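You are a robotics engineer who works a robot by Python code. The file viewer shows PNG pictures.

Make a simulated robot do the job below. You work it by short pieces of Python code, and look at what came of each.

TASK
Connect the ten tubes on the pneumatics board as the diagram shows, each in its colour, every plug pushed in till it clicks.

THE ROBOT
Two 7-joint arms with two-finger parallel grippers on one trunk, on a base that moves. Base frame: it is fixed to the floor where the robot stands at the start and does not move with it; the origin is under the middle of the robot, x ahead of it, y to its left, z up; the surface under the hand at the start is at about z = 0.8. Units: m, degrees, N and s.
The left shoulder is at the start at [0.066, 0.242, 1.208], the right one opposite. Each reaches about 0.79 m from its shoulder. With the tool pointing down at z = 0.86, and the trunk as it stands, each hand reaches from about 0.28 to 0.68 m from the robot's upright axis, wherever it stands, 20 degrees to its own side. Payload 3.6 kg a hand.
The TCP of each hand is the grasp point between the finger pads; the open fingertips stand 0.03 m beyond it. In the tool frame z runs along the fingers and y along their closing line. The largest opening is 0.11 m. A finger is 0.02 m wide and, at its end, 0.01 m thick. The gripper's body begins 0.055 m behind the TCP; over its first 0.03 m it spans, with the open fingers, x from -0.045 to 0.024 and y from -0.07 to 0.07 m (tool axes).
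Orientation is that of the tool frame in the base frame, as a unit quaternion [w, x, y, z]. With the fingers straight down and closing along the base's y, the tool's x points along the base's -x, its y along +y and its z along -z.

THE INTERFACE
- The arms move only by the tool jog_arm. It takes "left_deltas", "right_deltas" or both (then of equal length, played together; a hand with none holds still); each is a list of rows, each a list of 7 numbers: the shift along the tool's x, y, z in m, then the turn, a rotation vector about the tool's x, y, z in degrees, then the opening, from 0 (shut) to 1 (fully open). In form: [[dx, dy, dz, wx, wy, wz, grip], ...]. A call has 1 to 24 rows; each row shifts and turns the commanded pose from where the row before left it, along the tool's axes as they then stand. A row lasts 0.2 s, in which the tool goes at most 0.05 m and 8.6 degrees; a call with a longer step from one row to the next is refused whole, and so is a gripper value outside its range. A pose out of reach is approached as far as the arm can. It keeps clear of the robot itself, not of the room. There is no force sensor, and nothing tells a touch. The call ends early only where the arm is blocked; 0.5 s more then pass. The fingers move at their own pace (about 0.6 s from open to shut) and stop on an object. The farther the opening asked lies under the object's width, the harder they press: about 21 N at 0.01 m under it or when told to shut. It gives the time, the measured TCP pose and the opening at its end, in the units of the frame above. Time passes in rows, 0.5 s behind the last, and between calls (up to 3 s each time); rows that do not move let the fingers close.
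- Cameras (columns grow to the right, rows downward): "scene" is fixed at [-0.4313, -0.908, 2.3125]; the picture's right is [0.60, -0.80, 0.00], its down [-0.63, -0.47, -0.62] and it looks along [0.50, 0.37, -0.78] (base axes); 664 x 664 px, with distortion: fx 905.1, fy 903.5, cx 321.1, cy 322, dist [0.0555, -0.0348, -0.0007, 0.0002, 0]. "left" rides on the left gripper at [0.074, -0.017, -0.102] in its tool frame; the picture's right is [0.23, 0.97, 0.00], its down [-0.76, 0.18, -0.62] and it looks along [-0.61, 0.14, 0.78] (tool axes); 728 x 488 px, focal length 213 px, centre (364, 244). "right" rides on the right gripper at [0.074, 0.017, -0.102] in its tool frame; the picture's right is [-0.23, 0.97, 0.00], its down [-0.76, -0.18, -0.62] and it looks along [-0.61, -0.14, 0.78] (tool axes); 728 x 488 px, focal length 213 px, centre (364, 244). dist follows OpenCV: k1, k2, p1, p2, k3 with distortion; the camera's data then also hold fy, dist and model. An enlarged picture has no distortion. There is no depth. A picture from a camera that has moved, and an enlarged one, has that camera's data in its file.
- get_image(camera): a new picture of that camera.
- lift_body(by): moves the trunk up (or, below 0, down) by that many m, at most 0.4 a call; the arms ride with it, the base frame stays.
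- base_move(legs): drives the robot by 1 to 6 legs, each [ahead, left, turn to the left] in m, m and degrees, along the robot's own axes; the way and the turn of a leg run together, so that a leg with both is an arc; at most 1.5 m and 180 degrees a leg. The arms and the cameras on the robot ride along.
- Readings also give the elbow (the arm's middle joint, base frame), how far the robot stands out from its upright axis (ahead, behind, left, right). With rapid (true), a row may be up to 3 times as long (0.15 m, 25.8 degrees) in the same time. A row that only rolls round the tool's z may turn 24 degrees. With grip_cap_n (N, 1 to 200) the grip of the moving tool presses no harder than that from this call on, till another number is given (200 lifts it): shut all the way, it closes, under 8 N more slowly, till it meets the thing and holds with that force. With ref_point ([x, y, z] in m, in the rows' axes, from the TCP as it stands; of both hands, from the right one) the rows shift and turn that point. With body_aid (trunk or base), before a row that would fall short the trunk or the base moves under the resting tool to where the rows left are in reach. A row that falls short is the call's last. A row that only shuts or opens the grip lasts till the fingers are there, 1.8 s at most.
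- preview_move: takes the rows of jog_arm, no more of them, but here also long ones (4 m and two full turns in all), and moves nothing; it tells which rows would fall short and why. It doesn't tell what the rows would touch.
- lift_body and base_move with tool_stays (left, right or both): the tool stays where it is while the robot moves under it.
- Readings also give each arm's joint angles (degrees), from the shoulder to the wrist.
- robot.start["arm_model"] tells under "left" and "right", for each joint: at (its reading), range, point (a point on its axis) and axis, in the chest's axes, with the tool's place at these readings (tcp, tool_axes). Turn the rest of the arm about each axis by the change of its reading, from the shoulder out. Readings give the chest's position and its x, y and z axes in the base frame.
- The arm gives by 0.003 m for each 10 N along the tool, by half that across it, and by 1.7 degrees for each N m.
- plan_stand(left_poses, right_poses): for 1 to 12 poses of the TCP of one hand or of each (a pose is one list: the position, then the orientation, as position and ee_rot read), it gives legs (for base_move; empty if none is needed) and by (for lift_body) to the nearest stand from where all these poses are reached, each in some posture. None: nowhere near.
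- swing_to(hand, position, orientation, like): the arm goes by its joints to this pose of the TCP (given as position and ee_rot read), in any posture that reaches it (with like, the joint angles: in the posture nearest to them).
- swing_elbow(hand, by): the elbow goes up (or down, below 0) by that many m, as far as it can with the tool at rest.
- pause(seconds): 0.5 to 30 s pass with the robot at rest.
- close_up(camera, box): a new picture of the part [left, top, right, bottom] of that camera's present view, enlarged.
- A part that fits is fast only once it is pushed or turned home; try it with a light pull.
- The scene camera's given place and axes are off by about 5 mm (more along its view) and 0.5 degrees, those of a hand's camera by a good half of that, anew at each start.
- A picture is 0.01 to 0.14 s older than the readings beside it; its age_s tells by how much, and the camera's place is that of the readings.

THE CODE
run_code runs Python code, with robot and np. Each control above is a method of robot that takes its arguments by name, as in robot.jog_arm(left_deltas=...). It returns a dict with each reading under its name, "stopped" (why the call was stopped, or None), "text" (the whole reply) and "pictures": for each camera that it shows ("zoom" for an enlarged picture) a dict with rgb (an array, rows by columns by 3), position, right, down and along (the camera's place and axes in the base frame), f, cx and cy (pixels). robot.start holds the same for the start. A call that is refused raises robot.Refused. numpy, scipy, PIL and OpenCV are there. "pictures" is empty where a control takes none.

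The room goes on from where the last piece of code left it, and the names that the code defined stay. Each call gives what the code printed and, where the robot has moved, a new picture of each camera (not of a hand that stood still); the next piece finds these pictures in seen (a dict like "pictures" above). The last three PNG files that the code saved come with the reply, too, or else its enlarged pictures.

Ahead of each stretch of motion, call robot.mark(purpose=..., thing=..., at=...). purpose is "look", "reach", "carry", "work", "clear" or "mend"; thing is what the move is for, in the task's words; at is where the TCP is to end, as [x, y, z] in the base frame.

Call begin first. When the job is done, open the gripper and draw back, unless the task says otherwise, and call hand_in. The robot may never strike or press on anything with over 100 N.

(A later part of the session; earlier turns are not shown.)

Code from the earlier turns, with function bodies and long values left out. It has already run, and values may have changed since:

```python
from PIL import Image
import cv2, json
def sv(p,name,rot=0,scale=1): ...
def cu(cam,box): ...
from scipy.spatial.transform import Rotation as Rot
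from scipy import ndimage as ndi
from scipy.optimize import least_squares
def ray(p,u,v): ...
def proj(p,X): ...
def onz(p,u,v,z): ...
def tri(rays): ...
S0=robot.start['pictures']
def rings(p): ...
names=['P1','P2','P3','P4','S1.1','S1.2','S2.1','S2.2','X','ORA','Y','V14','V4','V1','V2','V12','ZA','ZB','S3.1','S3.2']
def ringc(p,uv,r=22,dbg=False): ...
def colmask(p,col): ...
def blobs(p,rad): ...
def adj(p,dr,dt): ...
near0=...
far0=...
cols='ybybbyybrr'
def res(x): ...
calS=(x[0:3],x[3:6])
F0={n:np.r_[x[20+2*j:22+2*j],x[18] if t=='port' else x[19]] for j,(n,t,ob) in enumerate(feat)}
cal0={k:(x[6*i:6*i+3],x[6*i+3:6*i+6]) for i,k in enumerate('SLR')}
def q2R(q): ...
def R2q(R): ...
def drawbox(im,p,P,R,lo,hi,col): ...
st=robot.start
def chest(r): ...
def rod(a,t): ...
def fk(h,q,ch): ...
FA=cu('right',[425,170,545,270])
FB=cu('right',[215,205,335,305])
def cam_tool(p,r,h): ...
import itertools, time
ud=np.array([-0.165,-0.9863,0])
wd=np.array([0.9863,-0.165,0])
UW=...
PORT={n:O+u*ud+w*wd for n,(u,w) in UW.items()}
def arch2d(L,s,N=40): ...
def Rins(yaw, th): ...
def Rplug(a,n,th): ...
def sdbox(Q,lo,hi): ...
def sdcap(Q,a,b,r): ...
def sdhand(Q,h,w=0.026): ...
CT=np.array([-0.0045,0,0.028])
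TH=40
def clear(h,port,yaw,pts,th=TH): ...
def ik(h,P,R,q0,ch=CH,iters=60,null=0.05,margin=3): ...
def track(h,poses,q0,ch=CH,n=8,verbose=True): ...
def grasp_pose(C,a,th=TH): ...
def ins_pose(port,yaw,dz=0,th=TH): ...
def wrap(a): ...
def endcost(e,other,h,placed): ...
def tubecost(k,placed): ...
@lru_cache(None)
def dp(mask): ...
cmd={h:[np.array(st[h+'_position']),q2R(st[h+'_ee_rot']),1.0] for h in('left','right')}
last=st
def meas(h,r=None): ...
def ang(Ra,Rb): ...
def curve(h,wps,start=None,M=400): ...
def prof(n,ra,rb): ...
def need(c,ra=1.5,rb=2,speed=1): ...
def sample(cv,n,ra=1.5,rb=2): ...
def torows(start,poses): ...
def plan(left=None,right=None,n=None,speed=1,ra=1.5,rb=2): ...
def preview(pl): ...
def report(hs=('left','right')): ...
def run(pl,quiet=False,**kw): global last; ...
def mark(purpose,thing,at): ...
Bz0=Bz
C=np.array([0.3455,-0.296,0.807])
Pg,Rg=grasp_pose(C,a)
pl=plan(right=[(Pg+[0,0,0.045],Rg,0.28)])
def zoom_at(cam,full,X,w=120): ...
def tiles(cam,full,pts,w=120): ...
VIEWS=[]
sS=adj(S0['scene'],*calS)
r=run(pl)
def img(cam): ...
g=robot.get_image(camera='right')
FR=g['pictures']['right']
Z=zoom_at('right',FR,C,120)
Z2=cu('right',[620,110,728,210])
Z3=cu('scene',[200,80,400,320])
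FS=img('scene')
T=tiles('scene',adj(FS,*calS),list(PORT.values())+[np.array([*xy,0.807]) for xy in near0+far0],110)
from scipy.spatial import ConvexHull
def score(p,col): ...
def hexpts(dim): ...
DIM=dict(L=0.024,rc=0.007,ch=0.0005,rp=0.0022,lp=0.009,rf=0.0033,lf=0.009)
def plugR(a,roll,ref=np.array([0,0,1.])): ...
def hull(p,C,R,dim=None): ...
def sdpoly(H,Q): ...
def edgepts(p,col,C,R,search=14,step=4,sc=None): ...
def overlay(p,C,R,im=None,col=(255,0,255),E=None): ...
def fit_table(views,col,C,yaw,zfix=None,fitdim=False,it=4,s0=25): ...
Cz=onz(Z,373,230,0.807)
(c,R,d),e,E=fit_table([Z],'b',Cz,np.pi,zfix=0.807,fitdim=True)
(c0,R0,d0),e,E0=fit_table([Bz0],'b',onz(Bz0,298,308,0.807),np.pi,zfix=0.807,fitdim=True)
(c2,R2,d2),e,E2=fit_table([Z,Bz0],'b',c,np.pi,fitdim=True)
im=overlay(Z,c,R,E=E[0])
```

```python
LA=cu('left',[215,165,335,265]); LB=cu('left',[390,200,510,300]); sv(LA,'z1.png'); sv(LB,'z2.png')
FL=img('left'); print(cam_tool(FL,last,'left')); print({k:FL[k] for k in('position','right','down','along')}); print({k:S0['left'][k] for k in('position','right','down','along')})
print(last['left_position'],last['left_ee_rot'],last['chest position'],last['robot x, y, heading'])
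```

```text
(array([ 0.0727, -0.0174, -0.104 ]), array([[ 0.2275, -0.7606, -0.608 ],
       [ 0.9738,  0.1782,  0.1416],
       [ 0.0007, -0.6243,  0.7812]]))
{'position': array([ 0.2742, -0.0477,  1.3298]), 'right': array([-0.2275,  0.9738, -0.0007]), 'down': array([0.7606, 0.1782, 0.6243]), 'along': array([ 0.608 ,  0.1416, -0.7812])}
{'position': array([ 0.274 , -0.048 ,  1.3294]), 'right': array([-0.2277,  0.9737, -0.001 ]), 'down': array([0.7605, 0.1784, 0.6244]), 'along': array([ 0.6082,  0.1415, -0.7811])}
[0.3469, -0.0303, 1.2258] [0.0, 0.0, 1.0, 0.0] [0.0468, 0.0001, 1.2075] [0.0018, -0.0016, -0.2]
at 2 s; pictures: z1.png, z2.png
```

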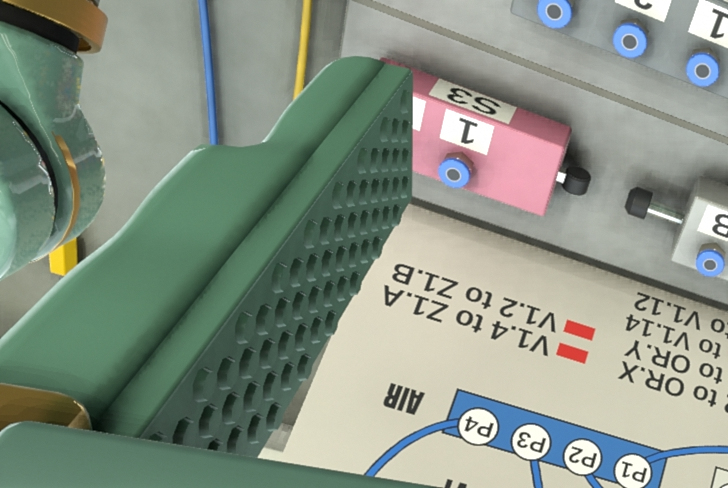

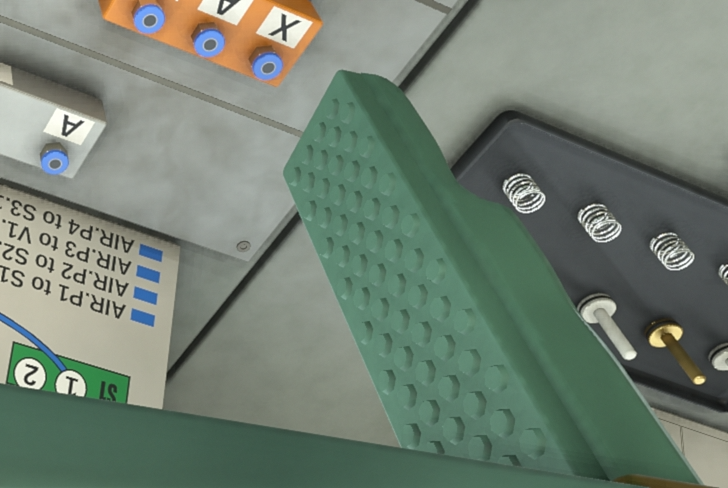

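```python
def camRT(p): 
    R=np.array([p['right'],p['down'],p['along']]).T; u,s,vt=np.linalg.svd(R); return np.array(p['position'],float),u@vt
def mountR(s):
    al=np.array([-0.607,-s*0.1414,0.782]); ri=np.array([-s*0.2276,0.9738,0]); al/=np.linalg.norm(al); ri-=al*(ri@al); ri/=np.linalg.norm(ri); return np.array([ri,np.cross(al,ri),al]).T
MOUNT={'right':(np.array([0.074,0.0172,-0.102]),mountR(1)),'left':(np.array([0.074,-0.0172,-0.102]),mountR(-1))}
def tool_from_cam(h,p):
    t,R=camRT(p); mt,mR=MOUNT[h]; Rt=R@mR.T; return t-Rt@mt,Rt
Pa,Ra=tool_from_cam('right',S0['right']); Pb,Rb=tool_from_cam('right',FR)
P0_,R0_=meas('right',st)
D=(R0_.T@(cmd['right'][0]-P0_),R0_.T@cmd['right'][1])
print('cam-implied vs commanded rel motion',(Pb-(Pa+Ra@D[0]))*1000,np.degrees(Rot.from_matrix(Rb@(Ra@D[1]).T).as_rotvec()))
for r_,Pc,Rc in((st,Pa,Ra),(last,Pb,Rb)):
    Pf,Rf,_,_=fk('right',r_['right_joint angles'],chest(r_)); Pm,Rm=meas('right',r_)
    print('cam',Pc,'read-cam',(Pm-Pc)*1000,np.degrees(Rot.from_matrix(Rm@Rc.T).as_rotvec()),'fk-cam',(Pf-Pc)*1000,np.degrees(Rot.from_matrix(Rf@Rc.T).as_rotvec()))
def holec(p,X,search=0.006):
    """centre of a port's hole: inner edge of the blue ring, near predicted X"""
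    im=np.asarray(p['rgb']).astype(float); H,W=im.shape[:2]
    s=ndi.gaussian_filter(im[...,2]-im[...,0],0.6)
    c=proj(p,X); J=np.array([proj(p,X+[1e-3,0,0])-c,proj(p,X+[0,1e-3,0])-c]).T*1000
    t=np.linspace(0,2*np.pi,48,endpoint=False); cs=np.c_[np.cos(t),np.sin(t)]
    sv_=np.linalg.svd(J)[1]; m=sv_[0]*0.0065
    if not(m<c[0]<W-m and m<c[1]<H-m) or sv_[1]*0.0025<2: return None
    rad=search*sv_[0]; g=np.arange(-rad,rad+.01,max(1,sv_[1]*0.0006)); G=np.stack(np.meshgrid(g,g),-1).reshape(-1,2)+c
    def samp(Q): return ndi.map_coordinates(s,[Q[...,1],Q[...,0]],order=1,mode='nearest')
    ring=samp(G[:,None]+(cs[::3]*0.0042)@J.T); inner=samp(G[:,None]+(cs[::6]*0.0017)@J.T)
    sc=np.percentile(ring,15,axis=1)-inner.max(1); i=sc.argmax()
    if sc[i]<55: return None
    c=G[i]
    for it in range(3):
        rr=np.linspace(0.0012,0.0043,32); Q=c+(cs[:,None,:]*rr[None,:,None])@J.T; v=samp(Q); E=[]
        for j in range(48):
            hi=v[j,-6:].max(); lo=v[j,:8].min(); 
            if hi-lo<55: continue
            th=(hi+lo)/2; k=np.where((v[j,:-1]<th)&(v[j,1:]>=th))[0]
            if len(k): k=k[-1]; E.append(Q[j,k]+(Q[j,k+1]-Q[j,k])*(th-v[j,k])/(v[j,k+1]-v[j,k]))
        if len(E)<40: return None
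        E=np.array(E); Ji=np.linalg.inv(J)
        f=least_squares(lambda x:(np.linalg.norm((E-x[:2])@Ji.T,axis=1)*1000-x[2]),[*c,2.7],loss='soft_l1',f_scale=.1); c=f.x[:2]
    if np.median(np.abs(f.fun))>0.25: return None
    return c,f.x[2],np.median(np.abs(f.fun))
PORT.update({n:F0[n].copy() for n in F0 if n in UW}); PORT['S3.1']=F0['P1']+.1332*ud+.2016*wd; PORT['S3.2']=F0['P1']+.168*ud+.2016*wd
CK={'scene':'S','left':'L','right':'R'}
for V in VIEWS:
    V['obs']={}
    for p in V['tiles']:
        pa=adj(p,*cal0[CK[V['cam']]]) 
        for n,X in PORT.items():
            r_=holec(pa,X,0.007 if V is not VIEWS[3] else 0.014)
            if r_ is not None: V['obs'].setdefault(n,[]).append((ray(p,*r_[0])[1],r_[1],r_[2]))
    print(V['cam'],{n:(len(o),round(o[0][1],2)) for n,o in V['obs'].items()})
```

```text
cam-implied vs commanded rel motion [-0.9479  0.1625 -2.1521] [ 0.1973  0.1148 -0.0531]
cam [ 0.3426 -0.3716  1.1192] read-cam [ 0.1541 -1.3161 -1.3857] [0.0942 0.0307 0.1304] fk-cam [-1.4767 -1.6675 -0.1186] [-0.0239 -0.0364  0.0142]
cam [ 0.3633 -0.2955  0.8726] read-cam [ 0.6475 -0.636  -0.0651] [-0.1572 -0.0288 -0.0415] fk-cam [-0.2407 -0.9566 -1.028 ] [-0.1571  0.0392 -0.0801]
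left {'P1': (1, np.float64(3.79)), 'P2': (1, np.float64(3.8)), 'P3': (1, np.float64(3.79)), 'P4': (1, np.float64(3.8)), 'S2.1': (2, np.float64(3.76)), 'S2.2': (1, np.float64(3.76)), 'V1': (3, np.float64(3.75)), 'V2': (3, np.float64(3.75)), 'S1.1': (1, np.float64(3.7)), 'S1.2': (2, np.float64(3.71)), 'X': (2, np.float64(3.66)), 'ORA': (2, np.float64(3.68)), 'Y': (1, np.float64(3.69)), 'V14': (3, np.float64(3.71)), 'V4': (3, np.float64(3.72)), 'ZA': (2, np.float64(3.61)), 'V12': (2, np.float64(3.76)), 'S3.1': (3, np.float64(3.69)), 'ZB': (2, np.float64(3.67))}
right {'P1': (2, np.float64(3.87)), 'P2': (1, np.float64(3.88)), 'P3': (2, np.float64(3.88)), 'P4': (1, np.float64(3.89)), 'S2.1': (1, np.float64(3.86)), 'S2.2': (1, np.float64(3.87)), 'X': (1, np.float64(3.83)), 'ORA': (1, np.float64(3.83)), 'Y': (1, np.float64(3.85)), 'V14': (1, np.float64(3.84)), 'V4': (2, np.float64(3.84)), 'V1': (2, np.float64(3.85)), 'V2': (1, np.float64(3.85)), 'V12': (1, np.float64(3.85)), 'ZA': (1, np.float64(3.78)), 'ZB': (1, np.float64(3.78))}
scene {'P1': (1, np.float64(3.79)), 'P2': (1, np.float64(3.79)), 'P3': (2, np.float64(3.8)), 'P4': (2, np.float64(3.8)), 'S2.1': (3, np.float64(3.77)), 'S2.2': (3, np.float64(3.78)), 'V14': (3, np.float64(3.78)), 'V4': (3, np.float64(3.78)), 'V1': (3, np.float64(3.78)), 'V2': (2, np.float64(3.78)), 'S1.1': (1, np.float64(3.74)), 'S1.2': (1, np.float64(3.76)), 'ORA': (2, np.float64(3.74)), 'Y': (1, np.float64(3.76)), 'ZA': (1, np.float64(3.75)), 'V12': (1, np.float64(3.78)), 'ZB': (1, np.float64(3.76))}
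right {'P4': (1, np.float64(3.92))}
scene {'P1': (2, np.float64(3.79)), 'P2': (2, np.float64(3.79)), 'P3': (2, np.float64(3.8)), 'P4': (2, np.float64(3.8)), 'S2.1': (3, np.float64(3.77)), 'S2.2': (2, np.float64(3.77)), 'V14': (4, np.float64(3.76)), 'V4': (2, np.float64(3.78)), 'V1': (2, np.float64(3.78)), 'S1.1': (2, np.float64(3.75)), 'S1.2': (2, np.float64(3.77)), 'ORA': (2, np.float64(3.76)), 'Y': (3, np.float64(3.76)), 'V2': (1, np.float64(3.78)), 'V12': (2, np.float64(3.78)), 'ZB': (3, np.float64(3.77)), 'S3.2': (1, np.float64(3.79))}
at 2 s; pictures: none, as the robot has not moved
```

```python
DIM.update(L=0.024,rc=0.0072)
PLUG0={('n',i):np.array([*near0[i],0.81]) for i in range(10)}
for i in range(10): PLUG0['n',i][:2]=F0['n%d'%i][:2]
for V in VIEWS:
    V['pobs']={}
    for p in V['tiles']:
        pa=adj(p,*cal0[CK[V['cam']]]); H,W=p['rgb'].shape[:2]
        for i in range(10):
            X=F0['n%d'%i]; 
            if (X-pa['position'])@pa['along']<0.05: continue
            U=hull(pa,X,plugR([-1,0,0],0))
            if U.min()<20 or U[:,0].max()>W-20 or U[:,1].max()>H-20: continue
            # recentre on the colour blob
            m=cv2.morphologyEx((score(p,cols[i])>.5).astype('uint8'),cv2.MORPH_OPEN,np.ones((23,23),'uint8')); n_,lab,s_,cen=cv2.connectedComponentsWithStats(m)
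            if n_<2: continue
            j=1+np.argmin(np.linalg.norm(cen[1:]-proj(pa,X),axis=1))
            if np.linalg.norm(onz(pa,*cen[j],X[2])-X)>0.012: continue
            try: (c,R,d),e,E=fit_table([pa],cols[i],onz(pa,*cen[j],0.81),np.pi-0.1,zfix=0.81,fitdim=True,s0=12)
            except Exception as ex: continue
            if e<0.3 and len(E[0])>40:
                V['pobs'][i]=(ray(p,*proj(pa,c))[1],np.linalg.norm(c-pa['position']),d['L'],d['rc'],R[:,2],e)
    print(V['cam'],{i:(round(o[2]*1e3,2),round(o[3]*1e3,2),round(np.degrees(np.arctan2(-o[4][1],-o[4][0])),1),round(o[5],2)) for i,o in V['pobs'].items()})
```

```text
left {0: (np.float64(24.94), np.float64(7.79), np.float64(-6.3), np.float64(0.13)), 1: (np.float64(24.53), np.float64(7.64), np.float64(-1.3), np.float64(0.14)), 2: (np.float64(24.86), np.float64(7.84), np.float64(-8.1), np.float64(0.1)), 3: (np.float64(24.56), np.float64(7.6), np.float64(-7.7), np.float64(0.11)), 4: (np.float64(24.48), np.float64(7.51), np.float64(-9.7), np.float64(0.17)), 8: (np.float64(24.7), np.float64(7.49), np.float64(-9.2), np.float64(0.15))}
right {0: (np.float64(24.8), np.float64(7.66), np.float64(-6.3), np.float64(0.09)), 1: (np.float64(24.46), np.float64(7.43), np.float64(-1.2), np.float64(0.07)), 2: (np.float64(24.79), np.float64(7.66), np.float64(-8.1), np.float64(0.06)), 3: (np.float64(24.74), np.float64(7.44), np.float64(-7.7), np.float64(0.07)), 4: (np.float64(24.6), np.float64(7.48), np.float64(-9.5), np.float64(0.08)), 5: (np.float64(24.85), np.float64(7.73), np.float64(-9.1), np.float64(0.1)), 6: (np.float64(25.07), np.float64(7.75), np.float64(-10.1), np.float64(0.12)), 7: (np.float64(24.38), np.float64(7.5), np.float64(-10.9), np.float64(0.1)), 8: (np.float64(24.52), np.float64(7.68), np.float64(-9.2),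 np.float64(0.14)), 9: (np.float64(24.58), np.float64(7.68), np.float64(-12.0), np.float64(0.07))}
scene {6: (np.float64(25.15), np.float64(7.87), np.float64(-10.1), np.float64(0.09)), 7: (np.float64(24.79), np.float64(7.51), np.float64(-10.9), np.float64(0.08)), 8: (np.float64(25.01), np.float64(7.72), np.float64(-9.1), np.float64(0.08)), 9: (np.float64(25.03), np.float64(7.68), np.float64(-12.0), np.float64(0.08))}
right {0: (np.float64(24.31), np.float64(7.37), np.float64(-6.5), np.float64(0.15)), 1: (np.float64(24.13), np.float64(7.19), np.float64(-1.4), np.float64(0.12)), 3: (np.float64(24.01), np.float64(7.31), np.float64(-8.0), np.float64(0.14)), 4: (np.float64(24.08), np.float64(7.18), np.float64(-9.9), np.float64(0.19)), 5: (np.float64(24.14), np.float64(7.32), np.float64(-9.6), np.float64(0.19)), 6: (np.float64(24.14), np.float64(7.31), np.float64(-10.7), np.float64(0.21)), 7: (np.float64(24.0), np.float64(7.12), np.float64(-11.6), np.float64(0.14)), 8: (np.float64(24.29), np.float64(7.18), np.float64(-10.2), np.float64(0.17))}
scene {1: (np.float64(24.9), np.float64(7.46), np.float64(-1.4), np.float64(0.07)), 2: (np.float64(25.17), np.float64(7.95), np.float64(-7.9), np.float64(0.15)), 3: (np.float64(24.91), np.float64(7.52), np.float64(-7.7), np.float64(0.1)), 4: (np.float64(24.87), np.float64(7.51), np.float64(-9.6), np.float64(0.12)), 5: (np.float64(25.2), np.float64(7.89), np.float64(-9.1), np.float64(0.09)), 6: (np.float64(25.22), np.float64(7.89), np.float64(-10.2), np.float64(0.09)), 7: (np.float64(24.84), np.float64(7.48), np.float64(-10.9), np.float64(0.08)), 8: (np.float64(25.06), np.float64(7.7), np.float64(-9.2), np.float64(0.07)), 9: (np.float64(25.05), np.float64(7.67), np.float64(-11.9), np.float64(0.06))}
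at 2 s; pictures: none, as the robot has not moved
```

```python
def avgpose(L,w=None):
    w=np.ones(len(L)) if w is None else np.array(w,float); w=w/w.sum()
    return sum(wi*p for wi,(p,_) in zip(w,L)),Rot.from_matrix(np.array([r for _,r in L])).mean(w).as_matrix()
def ncam(p,u,v): return np.array([(u-p['cx'])/p['f'],(v-p['cy'])/p['f']])
FING={'right':[(ncam(FA,174,66),1,1,.1101),(ncam(FA,174,196),-1,1,.1101),(ncam(FB,427,60),1,-1,.1101),(ncam(FB,479,160),-1,-1,.1101),(ncam(Z,171,74),1,-1,.0303),(ncam(Z,216,208),-1,-1,.0303),(ncam(Z,445,15),1,1,.0303)],
      'left':[(ncam(LA,412,68),1,-1,.1101),(ncam(LA,412,200),-1,-1,.1101),(ncam(LB,339,69),1,1,.1101),(ncam(LB,283,174),-1,1,.1101)]}
def tonorm(p,d):
    t,R=camRT(p); v=np.array([p['right'],p['down'],p['along']]).T; v=np.linalg.solve(v,d); return v[:2]/v[2]
BV=[]
for V in VIEWS:
    p=V['tiles'][0]; h=V['cam']
    b=dict(cam=h,ports={n:np.mean([tonorm(p,o[0]) for o in L],0) for n,L in V['obs'].items()},plugs={i:(tonorm(p,o[0]),o[2]/o[1],cols[i]) for i,o in V['pobs'].items()},f=p['f'])
    b['pose']=camRT(p) if h=='scene' else avgpose([tool_from_cam(h,p),meas(h,V['read'])])
    BV.append(b)
def expm(v): return Rot.from_rotvec(v).as_matrix()
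def BA(BV,sp=0.0006,sr=0.08,verbose=True):
    nv=len(BV); nP=len(names)
    x0=np.r_[np.zeros(18),np.zeros(6*nv),np.concatenate([PORT[n][:2] for n in names]),PORT['P1'][2],np.concatenate([F0['n%d'%i][:2] for i in range(10)]),0.807,0.0244,1.0,2.0,1.5,0.0005,0.0098,np.zeros(nP)]
    o1=18+6*nv;o2=o1+2*nP+1;o3=o2+21
    def un(x):
        M={h:(MOUNT[h][0]+x[6*i+3:6*i+6],MOUNT[h][1]@expm(x[6*i:6*i+3])) for i,h in enumerate(('left','right'))}
        return M,{n:np.r_[x[o1+2*j:o1+2*j+2],x[o2-1]+x[o3+6+j]] for j,n in enumerate(names)},{i:np.r_[x[o2+2*i:o2+2*i+2],x[o3-1]] for i in range(10)}
    def f(x):
        M,Pt,Pl=un(x); r=[x[0:3]/.004,x[3:6]/.002,x[6:9]/.004,x[9:12]/.002,x[12:15]/.008,x[15:18]/.005,[(x[o3+4]-.0005)/.0005,(x[o3+5]-.0098)/.0003],x[o3+6:]/0.0001]
        for k,b in enumerate(BV):
            d=x[18+6*k:24+6*k]; r+=[d[:3]/np.radians(sr),d[3:]/sp]
            if b['cam']=='scene': t=b['pose'][0]+x[15:18]; R=expm(x[12:15])@b['pose'][1]
            else:
                Rt=expm(d[:3])@b['pose'][1]; t=b['pose'][0]+d[3:]+Rt@M[b['cam']][0]; R=Rt@M[b['cam']][1]
            for n,o in b['ports'].items(): v=R.T@(Pt[n]-t); r.append((v[:2]/v[2]-o)*b['f']/0.5)
            for i,(o,sz,c) in b['plugs'].items():
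                v=R.T@(Pl[i]-t); r.append((v[:2]/v[2]-o)*b['f']/1.0); rg=np.linalg.norm(v)
                r.append([(sz*rg-x[o3]-x[o3+1+'byr'.index(c)]*v[2]/b['f'])/0.00025])
        for h in FING:
            for o,sx,sy,w in FING[h]:
                v=M[h][1].T@(np.array([sx*x[o3+5],sy*(w/2+x[o3+4]),0.0298])-M[h][0]); r.append((v[:2]/v[2]-o)*1100/2.5)
        return np.concatenate([np.ravel(a) for a in r])
    xs=np.full(len(x0),1e-3); xs[o3+1:o3+4]=1
    s=least_squares(f,x0,loss='soft_l1',f_scale=2,x_scale=xs); x=s.x; sd=np.sqrt(np.diag(np.linalg.inv(s.jac.T@s.jac)))
    M,Pt,Pl=un(x)
    if verbose:
        print('rms',np.sqrt(np.mean(s.fun**2)),'max',np.abs(s.fun).max())
        for i,h in enumerate(('left','right','scene')): print(h,np.degrees(x[6*i:6*i+3]).round(2),(x[6*i+3:6*i+6]*1e3).round(2),'sd',np.degrees(sd[6*i:6*i+3]).round(2),(sd[6*i+3:6*i+6]*1e3).round(2))
        print('port z',x[o2-1],sd[o2-1],'plug z',x[o3-1],sd[o3-1],'L,bias,finger',x[o3:o3+6],sd[o3])
        for k,b in enumerate(BV):
            if b['cam']!='scene' and k>=len(BV)-8: print('  view',k,b['cam'],np.degrees(x[18+6*k:21+6*k]).round(2),(x[21+6*k:24+6*k]*1e3).round(2))
    return dict(M=M,Pt=Pt,Pl=Pl,calS=(x[12:15],x[15:18]),x=x,dv=[x[18+6*k:24+6*k] for k in range(nv)],L=x[o3])
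ba=BA(BV)
for n in names: print(n,ba['Pt'][n],((ba['Pt'][n]-ba['Pt']['P1'])@np.array([ud,wd]).T*1e3).round(2))
print(ba['Pl'])
```

```text
rms 0.33890433495755407 max 2.073691467711087
left [ 0.02  0.36 -0.07] [-1.58 -2.05 -0.79] sd [0.11 0.11 0.09] [0.45 0.35 0.57]
right [ 0.01 -0.37 -0.19] [ 1.78  0.33 -1.06] sd [0.08 0.07 0.08] [0.4  0.23 0.56]
scene [-0.37 -0.05 -0.39] [10.37  3.97 -8.32] sd [0.06 0.07 0.08] [2.45 2.25 2.83]
port z 0.8514779947363638 0.0009069971408720719 plug z 0.8062436632630471 0.0009717047498427336 L,bias,finger [ 0.0251 -1.2785 -0.146  -0.7737  0.0008  0.0098] 0.00022279350968528846
  view 0 left [0.04 0.01 0.03] [0.   0.67 0.17]
  view 1 right [-0.03  0.03 -0.04] [-0.41 -0.33 -0.13]
  view 3 right [ 0.01 -0.02  0.02] [ 0.29 -0.34  0.05]
P1 [0.3776 0.0029 0.8515] [0. 0.]
P2 [ 0.3717 -0.0326  0.8515] [35.96  0.01]
P3 [ 0.3658 -0.068   0.8515] [71.91  0.02]
P4 [ 0.3599 -0.1035  0.8515] [107.86   0.06]
S1.1 [0.4152 0.2276 0.8515] [-227.8    -0.02]
S1.2 [0.4096 0.1941 0.8515] [-193.87    0.  ]
S2.1 [0.3954 0.1093 0.8515] [-107.93    0.  ]
S2.2 [0.3898 0.0759 0.8515] [-73.99   0.01]
X [0.5094 0.1854 0.8515] [-201.79   99.89]
ORA [0.5035 0.15   0.8515] [-165.83   99.87]
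Y [0.4976 0.1145 0.8515] [-129.88   99.9 ]
V14 [0.4824 0.0238 0.8515] [-37.96  99.93]
V4 [ 0.4764 -0.0117  0.8515] [-1.93 99.89]
V1 [ 0.4705 -0.0471  0.8515] [33.99 99.92]
V2 [ 0.4646 -0.0827  0.8515] [70.01 99.91]
V12 [ 0.4587 -0.1181  0.8515] [105.95  99.93]
ZA [0.5953 0.0939 0.8515] [-125.74  199.73]
ZB [ 0.5756 -0.0243  0.8515] [ -5.9 199.8]
S3.1 [ 0.5529 -0.1602  0.8515] [131.96 199.78]
S3.2 [ 0.5474 -0.1937  0.8515] [165.88 199.92]
{0: array([ 0.3228, -0.2314,  0.8062]), 1: array([ 0.3428, -0.2967,  0.8062]), 2: array([ 0.3441, -0.3415,  0.8062]), 3: array([ 0.2806, -0.3712,  0.8062]), 4: array([ 0.2809, -0.4075,  0.8062]), 5: array([ 0.2883, -0.458 ,  0.8062]), 6: array([ 0.2657, -0.4857,  0.8062]), 7: array([ 0.277 , -0.5211,  0.8062]), 8: array([ 0.3252, -0.5786,  0.8062]), 9: array([ 0.2505, -0.6034,  0.8062])}
at 2 s; pictures: none, as the robot has not moved
```

```python
UW={'P1':(0,0),'P2':(36,0),'P3':(72,0),'P4':(108,0),'S1.1':(-228,0),'S1.2':(-194,0),'S2.1':(-108,0),'S2.2':(-74,0),'X':(-202,100),'ORA':(-166,100),'Y':(-130,100),'V14':(-38,100),'V4':(-2,100),'V1':(34,100),'V2':(70,100),'V12':(106,100),'ZA':(-126,200),'ZB':(-6,200),'S3.1':(132,200),'S3.2':(166,200)}
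UW={n:(u/1000,w/1000) for n,(u,w) in UW.items()}
def boardfit(Pt):
    s=least_squares(lambda x:np.concatenate([x[:2]+UW[n][0]*np.array([np.sin(x[2]),-np.cos(x[2])])+UW[n][1]*np.array([np.cos(x[2]),np.sin(x[2])])-Pt[n][:2] for n in names]),[.378,0,-.165]); return s.x
bx=boardfit(ba['Pt']); ud=np.array([np.sin(bx[2]),-np.cos(bx[2]),0]); wd=np.array([np.cos(bx[2]),np.sin(bx[2]),0]); O=np.r_[bx[:2],0.8512]
PORT={n:O+u*ud+w*wd for n,(u,w) in UW.items()}; print(bx,np.degrees(bx[2]))
DIM.update(L=0.0248,rc=0.0074)
HE=ba['M']; calS=ba['calS']
def truecam(h,p,pose):
    q=dict(p); R=pose[1]@HE[h][1]; q['position']=pose[0]+pose[1]@HE[h][0]; q['right'],q['down'],q['along']=R.T; return q
b=BV[3]; d=ba['dv'][3]; Tr=(b['pose'][0]+d[3:],expm(d[:3])@b['pose'][1])
print('true-cmd',(Tr[0]-cmd['right'][0])*1e3,np.degrees(Rot.from_matrix(Tr[1]@cmd['right'][1].T).as_rotvec()))
Zt=truecam('right',Z,Tr)
(c,R,d_),e,E=fit_table([Zt],'b',ba['Pl'][1],np.pi,zfix=0.8064); print(c,R[:,2],e)
def tocmd(h,Tr,P,R,g):
    dR=cmd[h][1]@Tr[1].T
    return (cmd[h][0]+dR@(P-Tr[0]),dR@R,g)
Pg,Rg=grasp_pose(c,R[:,2]); print(Pg,'corner z',(Pg+Rg@[-.01,0,.03])[2])
mark('reach','blue tube, near plug',Pg)
r=run(plan(right=[tocmd('right',Tr,Pg,Rg,0.27)],speed=0.45))
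FR=img('right'); Z=zoom_at('right',FR,c,120)
Tr=avgpose([tool_from_cam('right',FR),meas('right')]); Zt=truecam('right',Z,Tr)
(c1,R1,d_),e,E=fit_table([Zt],'b',c,np.pi,zfix=0.8064); print(c1,R1[:,2],e,'in tool',Tr[1].T@(c1-Tr[0]),'corner z',(Tr[0]+Tr[1]@[-.01,0,.03])[2])
Image.fromarray(overlay(Zt,c1,R1)).save('z1.png')
```

```text
[ 0.3775  0.0029 -0.1658] -9.499440403606902
true-cmd [-0.1812  0.3696 -0.8632] [ 0.0364  0.0503 -0.1795]
[ 0.3427 -0.2967  0.8064] [-0.9998  0.0195  0.    ] 0.2326499948892975
[ 0.3612 -0.2971  0.8278] corner z 0.8009011803434725
t 3.5 rows 4
right P [ 0.3591 -0.2974  0.8285] meas-cmd mm [-2.36  0.07 -0.21] rot [ 0.07  0.21 -0.34] w 0.0303 q [  66   42  -88   75  152 -137   87]
[ 0.3415 -0.2961  0.8064] [-0.9998  0.0184  0.    ] 0.23809884546616278 in tool [-0.0055  0.0001  0.0282] corner z 0.801839187901033
at 3 s; pictures: scene, right, z1.png
```

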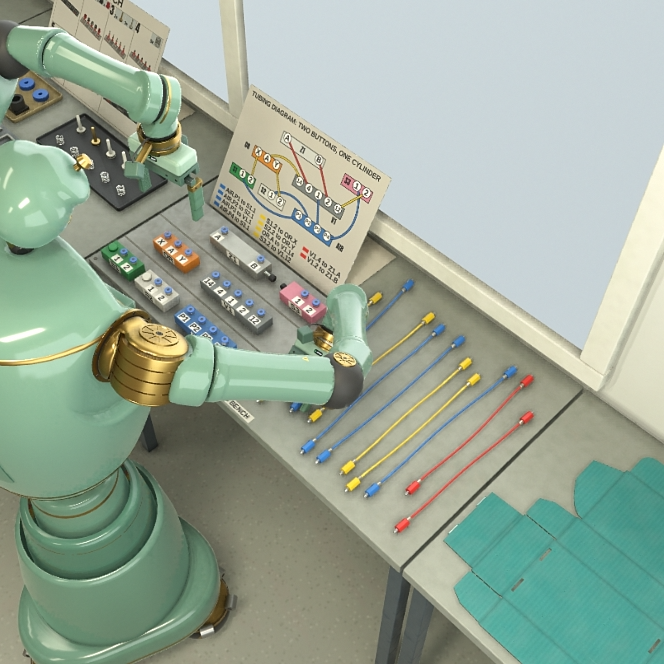

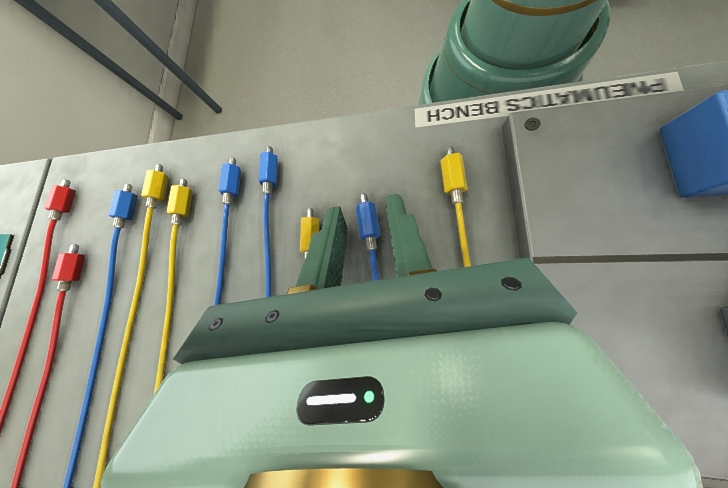

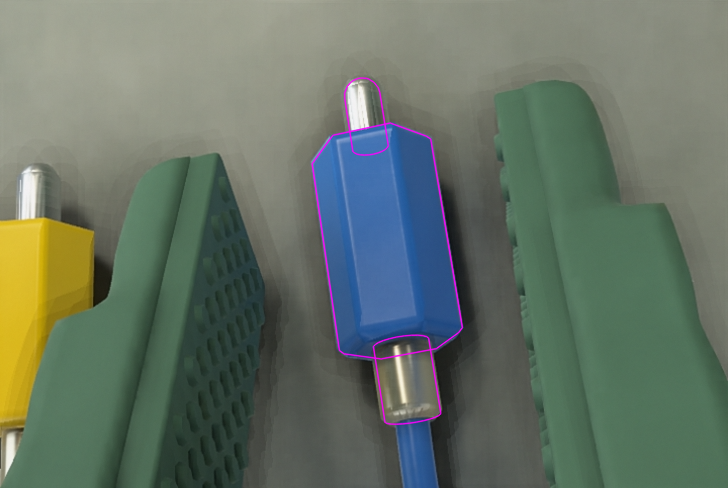

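```python
I3=(np.zeros(3),np.eye(3))
def fit6(views,col,C,R,it=5,s0=20,prior=None,masks=None):
    """6-dof silhouette fit; prior=(sig_pos,sig_rot_deg) about the start"""
    x=np.zeros(6); C=np.array(C,float); sp,sr=prior or (0.01,15)
    SC=[ndi.gaussian_filter(score(p,col),0.7) for p in views]
    for k in range(it):
        c,Rr=C+x[:3],R@expm(x[3:]); E=[edgepts(p,col,c,Rr,search=[s0,10,6,4,4,4,4][k],sc=sc,step=3) for p,sc in zip(views,SC)]
        if masks: E=[e if m is None or not len(e) else e[m(e)] for e,m in zip(E,masks)]
        def f(x):
            return np.concatenate([sdpoly(hull(p,C+x[:3],R@expm(x[3:])),e) for p,e in zip(views,E) if len(e)]+[x[:3]/sp,x[3:]/np.radians(sr)])
        s=least_squares(f,x,loss='cauchy',f_scale=[5,2,1,.7,.7,.7,.7][k],x_scale=[1e-3]*3+[.02]*3); x=s.x
    return C+x[:3],R@expm(x[3:]),dict(med=np.median(np.abs(s.fun[:-6])),inl=np.mean(np.abs(s.fun[:-6])<1),n=len(s.fun)-6,E=E,sd=np.sqrt(np.diag(np.linalg.inv(s.jac.T@s.jac+1e-9*np.eye(6)))))
Zh=truecam('right',Z,I3)
ct,Rt,inf=fit6([Zh],'b',Tr[1].T@(c1-Tr[0]),Tr[1].T@R1); print('before',ct,Rt[:,2],np.degrees(np.arctan2(Rt[0,2],Rt[2,2])),inf['med'],inf['inl'],inf['sd'])
def grip(h,g,n=1,**kw):
    return run({h:[(cmd[h][0],cmd[h][1],g)]*n},**kw)
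r=grip('right',0.0)
HB={'right':[310,170,430,250],'left':[298,170,418,250]}
Z=cu('right',HB['right']); Zh=truecam('right',Z,I3)
ct2,Rt2,inf=fit6([Zh],'b',ct,Rt); print('after',ct2,Rt2[:,2],np.degrees(np.arctan2(Rt2[0,2],Rt2[2,2])),'roll',np.degrees(Rot.from_matrix(Rt.T@Rt2).as_rotvec()),inf['med'],inf['inl'],inf['sd'])
Image.fromarray(overlay(Zh,ct2,Rt2,E=inf['E'][0])).save('z1.png'); sv(Z,'z2.png')
```

```text
before [-0.005   0.0002  0.0271] [ 0.6474 -0.0018  0.7621] 40.347296327717665 0.20450668044930254 0.9444444444444444 [0.0001 0.     0.0002 0.0142 0.0026 0.0127]
t 4.0 rows 1
right P [ 0.3599 -0.2981  0.8291] meas-cmd mm [-1.56 -0.63  0.39] rot [-0.45 -0.04 -0.1 ] w 0.0139 q [  66   42  -88   75  152 -137   87]
after [-0.0067 -0.0015  0.0319] [0.7855 0.0274 0.6182] 51.79542223826183 roll [-10.9644  -3.8491 -18.8014] 0.7467420668537739 0.5912408759124088 [0.0006 0.0004 0.001  0.0246 0.0099 0.1442]
at 4 s; pictures: scene, right, z1.png, z2.png
```

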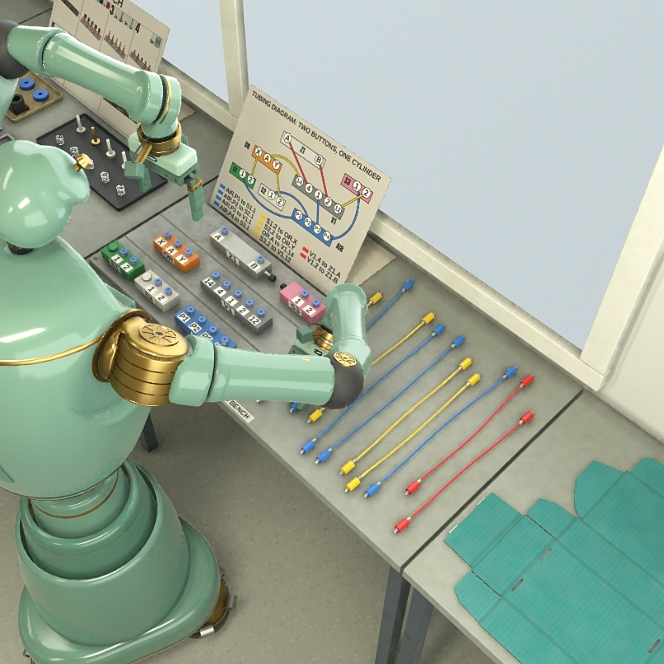

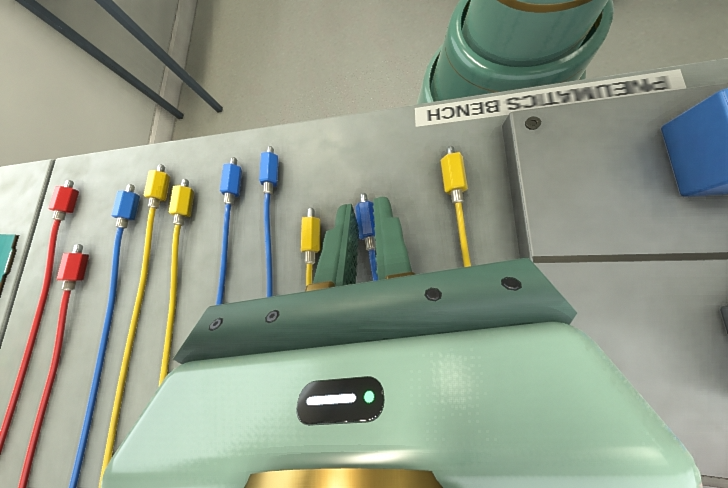

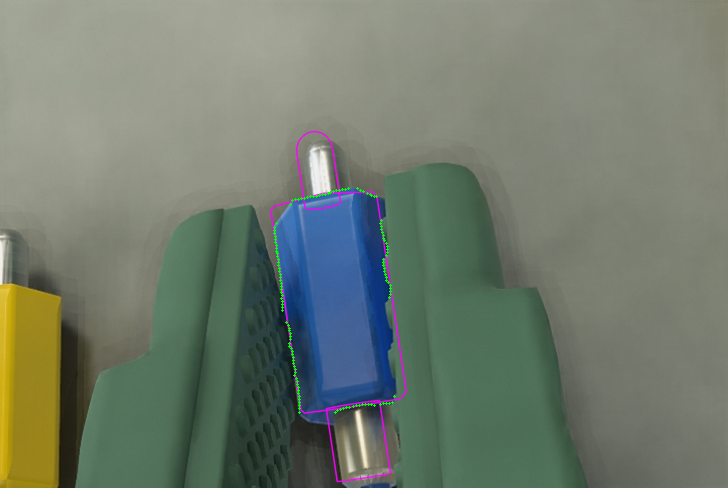

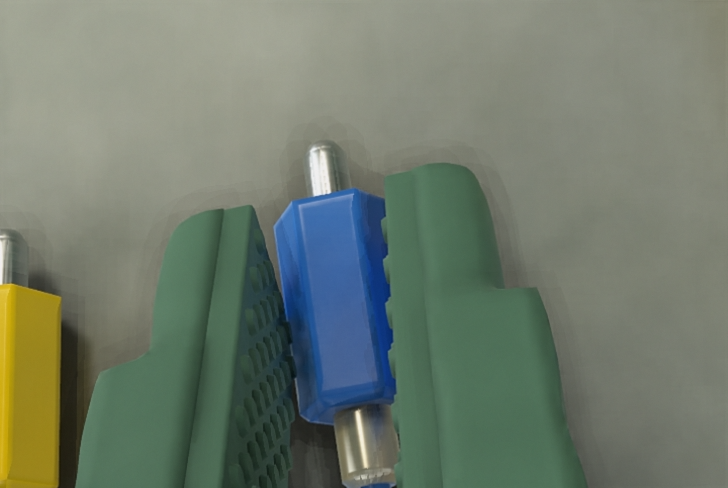

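```python
def ppose(C,yaw,pitch,g=0.0,ct=None,th=TH):
    y,p=np.radians([yaw,pitch]); h=np.array([np.cos(y),np.sin(y),0]); z=np.array([0,0,1.])
    R=Rplug(-np.cos(p)*h-np.sin(p)*z,np.cos(p)*z-np.sin(p)*h,th); return (np.array(C,float)-R@(CT if ct is None else ct),R,g)
REF={'right':Z}; INH={'right':(ct,Rt)}
W=[ppose([0.347,-0.297,0.84],-1,4),ppose([0.43,-0.30,1.02],-1,45),ppose([0.46,-0.30,1.17],0,80),ppose([0.44,-0.30,1.21],30,90)]
pl=plan(right=W,speed=0.85,ra=2,rb=5); preview(pl)
mark('carry','blue tube',W[-1][0])
r=run(pl)
```

```text
21 rows; every row is in reach
t 8.6 rows 21
right P [ 0.4208 -0.3118  1.2286] meas-cmd mm [-0.63 -1.08  0.04] rot [ 0.07 -0.15 -0.28] w 0.0139 q [  80   78  -34  126  130 -103   51]
at 9 s; pictures: scene, right
```

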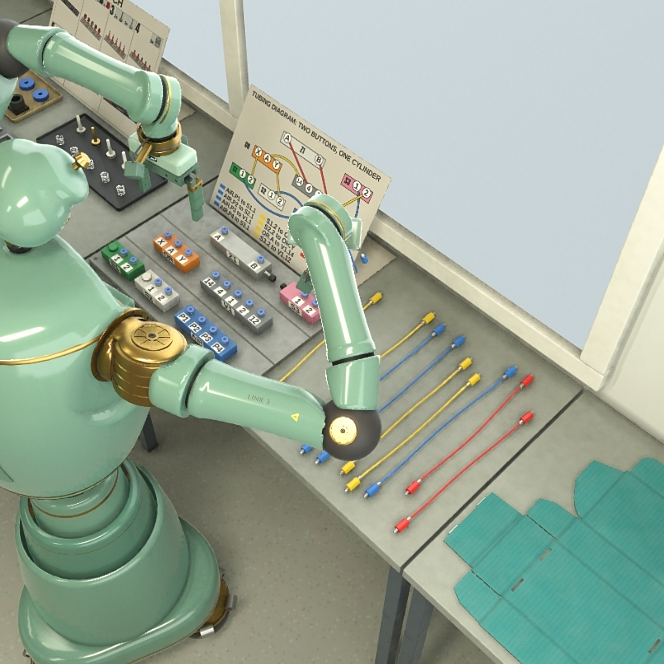

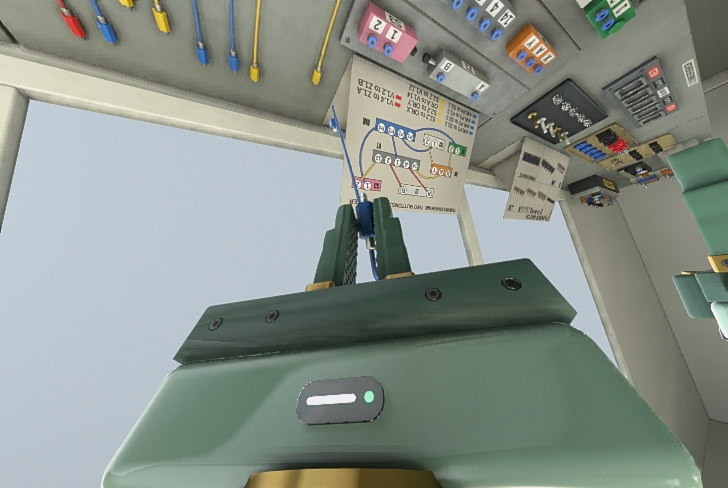

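```python
A=cu('scene',[290,170,410,290]); sv(A,'z1.png')
B=cu('right',[280,80,460,260]); sv(B,'z2.png')
FL=img('left'); sv(FL,'z3.png')
```

```text
at 14 s; pictures: z1.png, z2.png, z3.png
```

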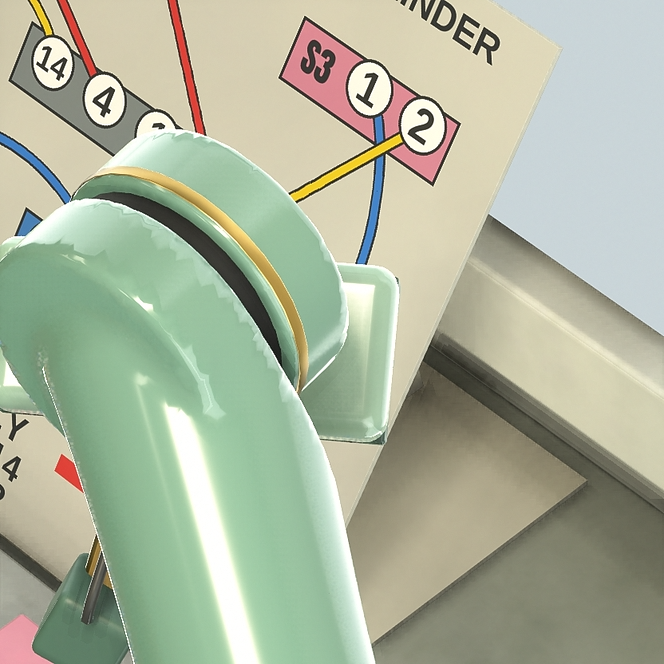

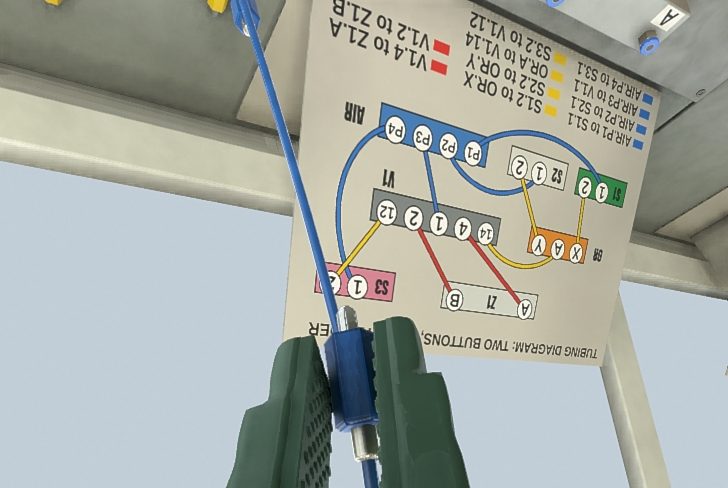

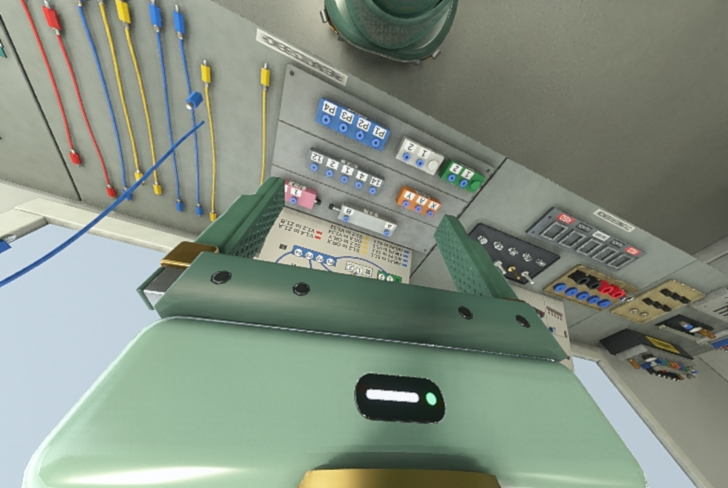

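```python
ims=[]
for i in range(12):
    g=robot.close_up(camera='left',box=[60,20,330,260]); p=g['pictures']['zoom']; print(g.get('taken'),g['text'][:80],p['age_s']); ims.append(p)
M=np.vstack([np.hstack([cv2.resize(p['rgb'],(364,244)) for p in ims[4*j:4*j+4]]) for j in range(3)]); Image.fromarray(M).save('z1.png')
```

```text
None 2.03 times; it has an f, cx and cy of its own 0.115
None 2.03 times; it has an f, cx and cy of its own 0.094
None 2.03 times; it has an f, cx and cy of its own 0.114
None 2.03 times; it has an f, cx and cy of its own 0.099
None 2.03 times; it has an f, cx and cy of its own 0.085
None 2.03 times; it has an f, cx and cy of its own 0.088
None 2.03 times; it has an f, cx and cy of its own 0.087
None 2.03 times; it has an f, cx and cy of its own 0.106
None 2.03 times; it has an f, cx and cy of its own 0.102
None 2.03 times; it has an f, cx and cy of its own 0.088
None 2.03 times; it has an f, cx and cy of its own 0.111
None 2.03 times; it has an f, cx and cy of its own 0.087
at 20 s; pictures: z1.png
```

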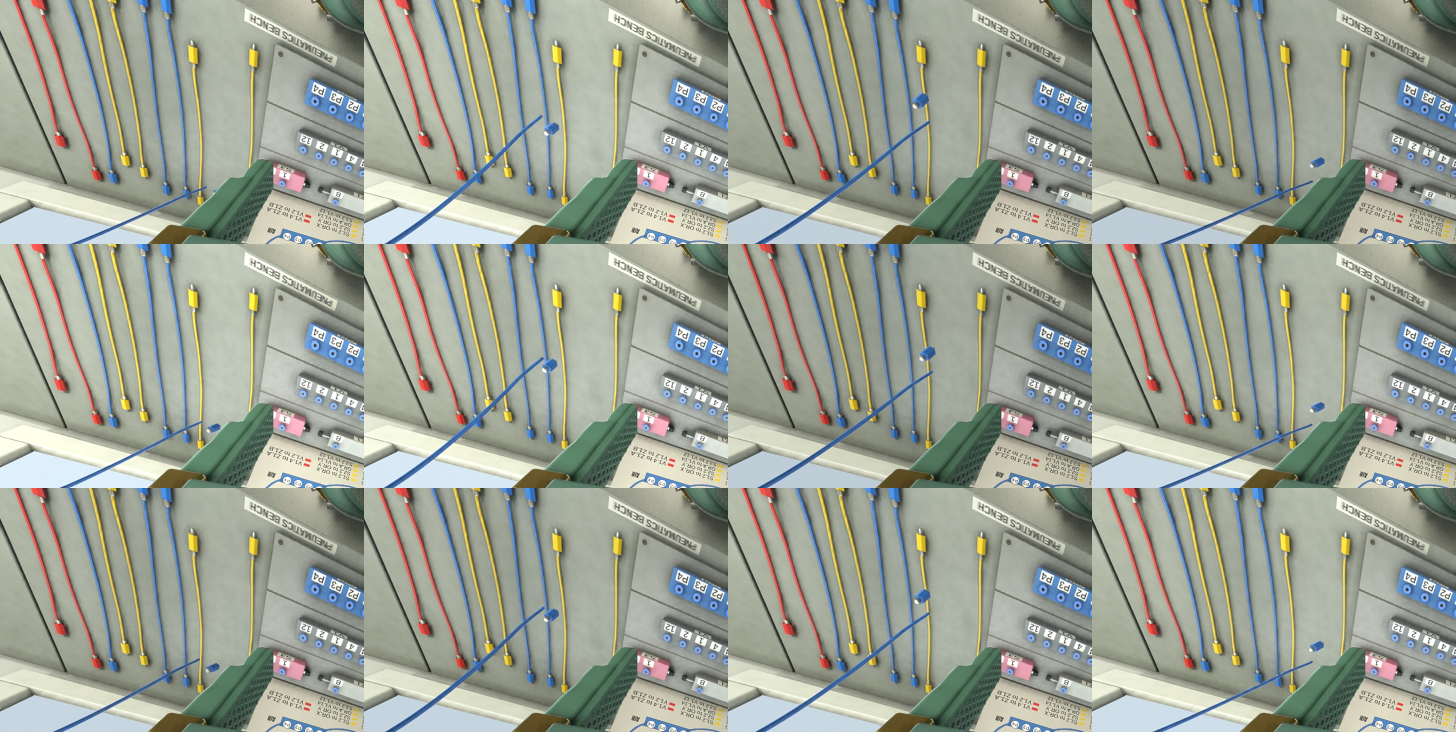

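```python
g=robot.get_image(camera='left'); print({k:v for k,v in g.items() if k!='pictures'})
bg=np.median(np.array([p['rgb'] for p in ims]),0)
def findplug(p,bg):
    m=((score(p,'b')>.45)&(np.abs(p['rgb'].astype(float)-bg).max(-1)>35)).astype('uint8')
    m=cv2.morphologyEx(m,cv2.MORPH_OPEN,cv2.getStructuringElement(cv2.MORPH_ELLIPSE,(11,11))); m[330:,:200]=0
    n,lab,s,cen=cv2.connectedComponentsWithStats(m)
    if n<2: return np.array([np.nan,np.nan])
    return cen[1+np.argmax(cen[1:,0])]
tr=[]; t0=time.time()
for i in range(40):
    p=cu('left',[60,20,330,260]); tr.append([time.time()-t0,p['age_s'],*findplug(p,bg)])
print(np.array([findplug(p,bg) for p in ims]).T.round(0)); print(np.array(tr).round(2).T)
sv(cu('left',[0,60,300,320]),'z1.png')
```

```text
{'stopped': None, 'text': 'taken', 'taken': ''}
[[ nan 378. 387. 454. 431. 375. 401. 454. 429. 377. 390. 452.]
 [ nan 255. 199. 323. 366. 240. 217. 325. 358. 252. 215. 315.]]
[[  2.44   4.39   6.44   8.04   9.49  11.13  13.17  15.27  17.19  19.05  20.88  22.89  24.92  26.79  28.69  30.56  32.37  34.47  36.29  38.1   39.65
   41.48  43.35  45.27  47.18  49.26  51.41  53.47  55.39  57.48  59.6   61.57  63.37  65.33  67.14  69.03  71.22  73.03  74.62  76.48]
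 [  0.1    0.09   0.1    0.09   0.11   0.1    0.08   0.1    0.1    0.09   0.11   0.08   0.09   0.1    0.08   0.1    0.09   0.11   0.11   0.09   0.09
    0.1    0.1    0.09   0.1    0.11   0.1    0.1    0.1    0.1    0.1    0.1    0.1    0.09   0.1    0.1    0.11   0.1    0.1    0.11]
 [446.7  436.4  380.38 394.68 450.37 437.   380.46 401.39 454.74 432.44 381.24 414.01 455.07 417.09 377.55 425.3  453.35 413.52 379.04 428.71 451.09
  405.91 383.74 435.11 449.47 399.97 398.08 442.9  438.97 395.32 393.65 436.16 442.16 399.01 393.76 433.09 439.88 399.56 400.   438.64]
 [298.98 341.67 266.46 241.29 309.59 335.72 266.03 252.02 322.64 327.51 266.35 267.07 329.24 308.66 252.18 281.99 330.55 301.51 254.   289.19 328.26
  290.44 256.78 299.74 325.3  280.83 267.62 311.7  315.38 273.77 266.83 306.61 316.81 275.27 268.76 305.65 312.75 273.26 275.45 313.  ]]
at 39 s; pictures: z1.png
```

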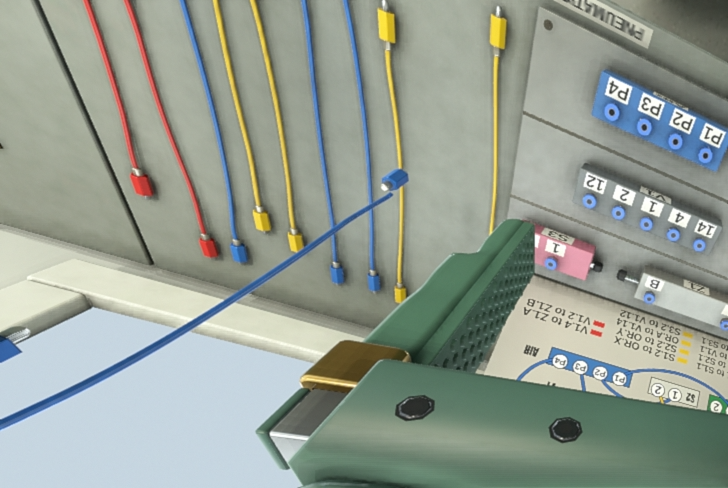

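```python
last=robot.pause(seconds=30)
print(last['time_s'])
FL=img('left'); FR=img('right')
TrL=avgpose([tool_from_cam('left',FL),meas('left')]); TrR=avgpose([tool_from_cam('right',FR),meas('right')])
A=cu('left',[150,80,270,160]); B=cu('right',[280,60,400,140]); sv(A,'z1.png'); sv(B,'z2.png')
Z=cu('right',HB['right']); sv(Z,'z3.png')
print(np.array([findplug(cu('left',[60,20,330,260]),bg) for i in range(5)]).T)
```

```text
72.7
[[418.5955 418.5641 418.5641 418.5641 418.5641]
 [291.8312 291.8846 291.8846 291.8846 291.8846]]
at 73 s; pictures: scene, z1.png, z2.png, z3.png
```

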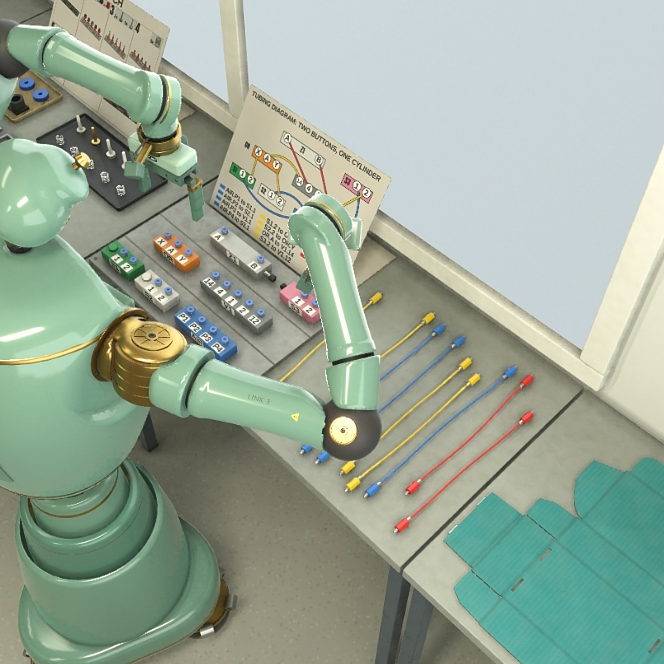

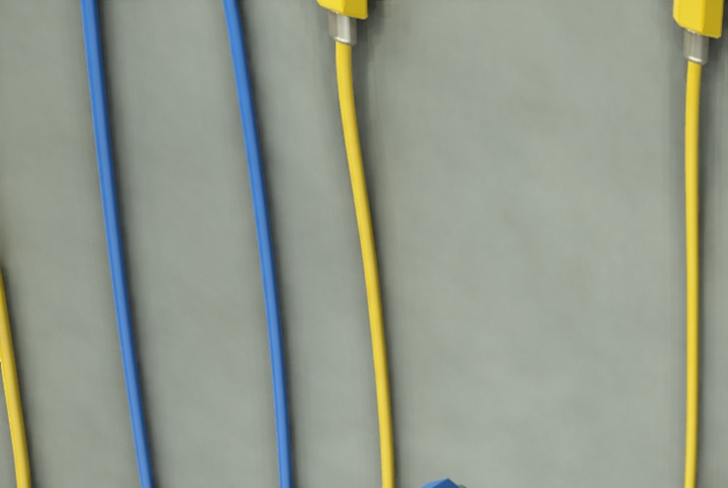

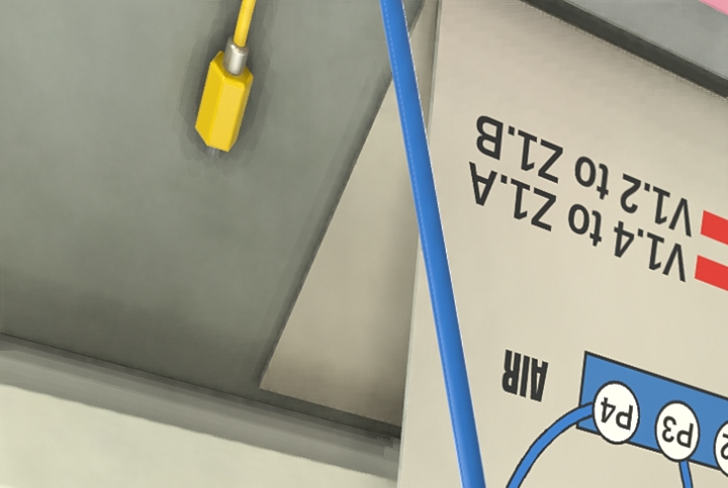

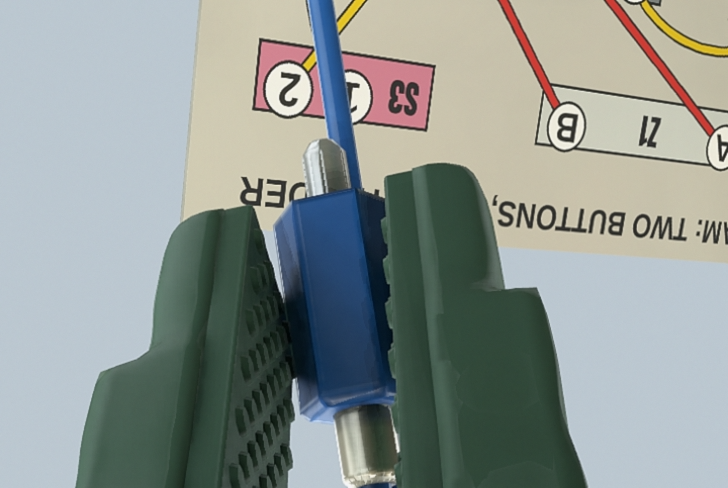

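```python
A=cu('left',[160,125,280,205]); B=cu('right',[280,0,400,80]); sv(A,'z1.png'); sv(B,'z2.png')
FL=img('left'); FR=img('right')
Image.fromarray(np.vstack([FL['rgb'],FR['rgb']])).save('z3.png')
```

```text
at 73 s; pictures: z1.png, z2.png, z3.png
```

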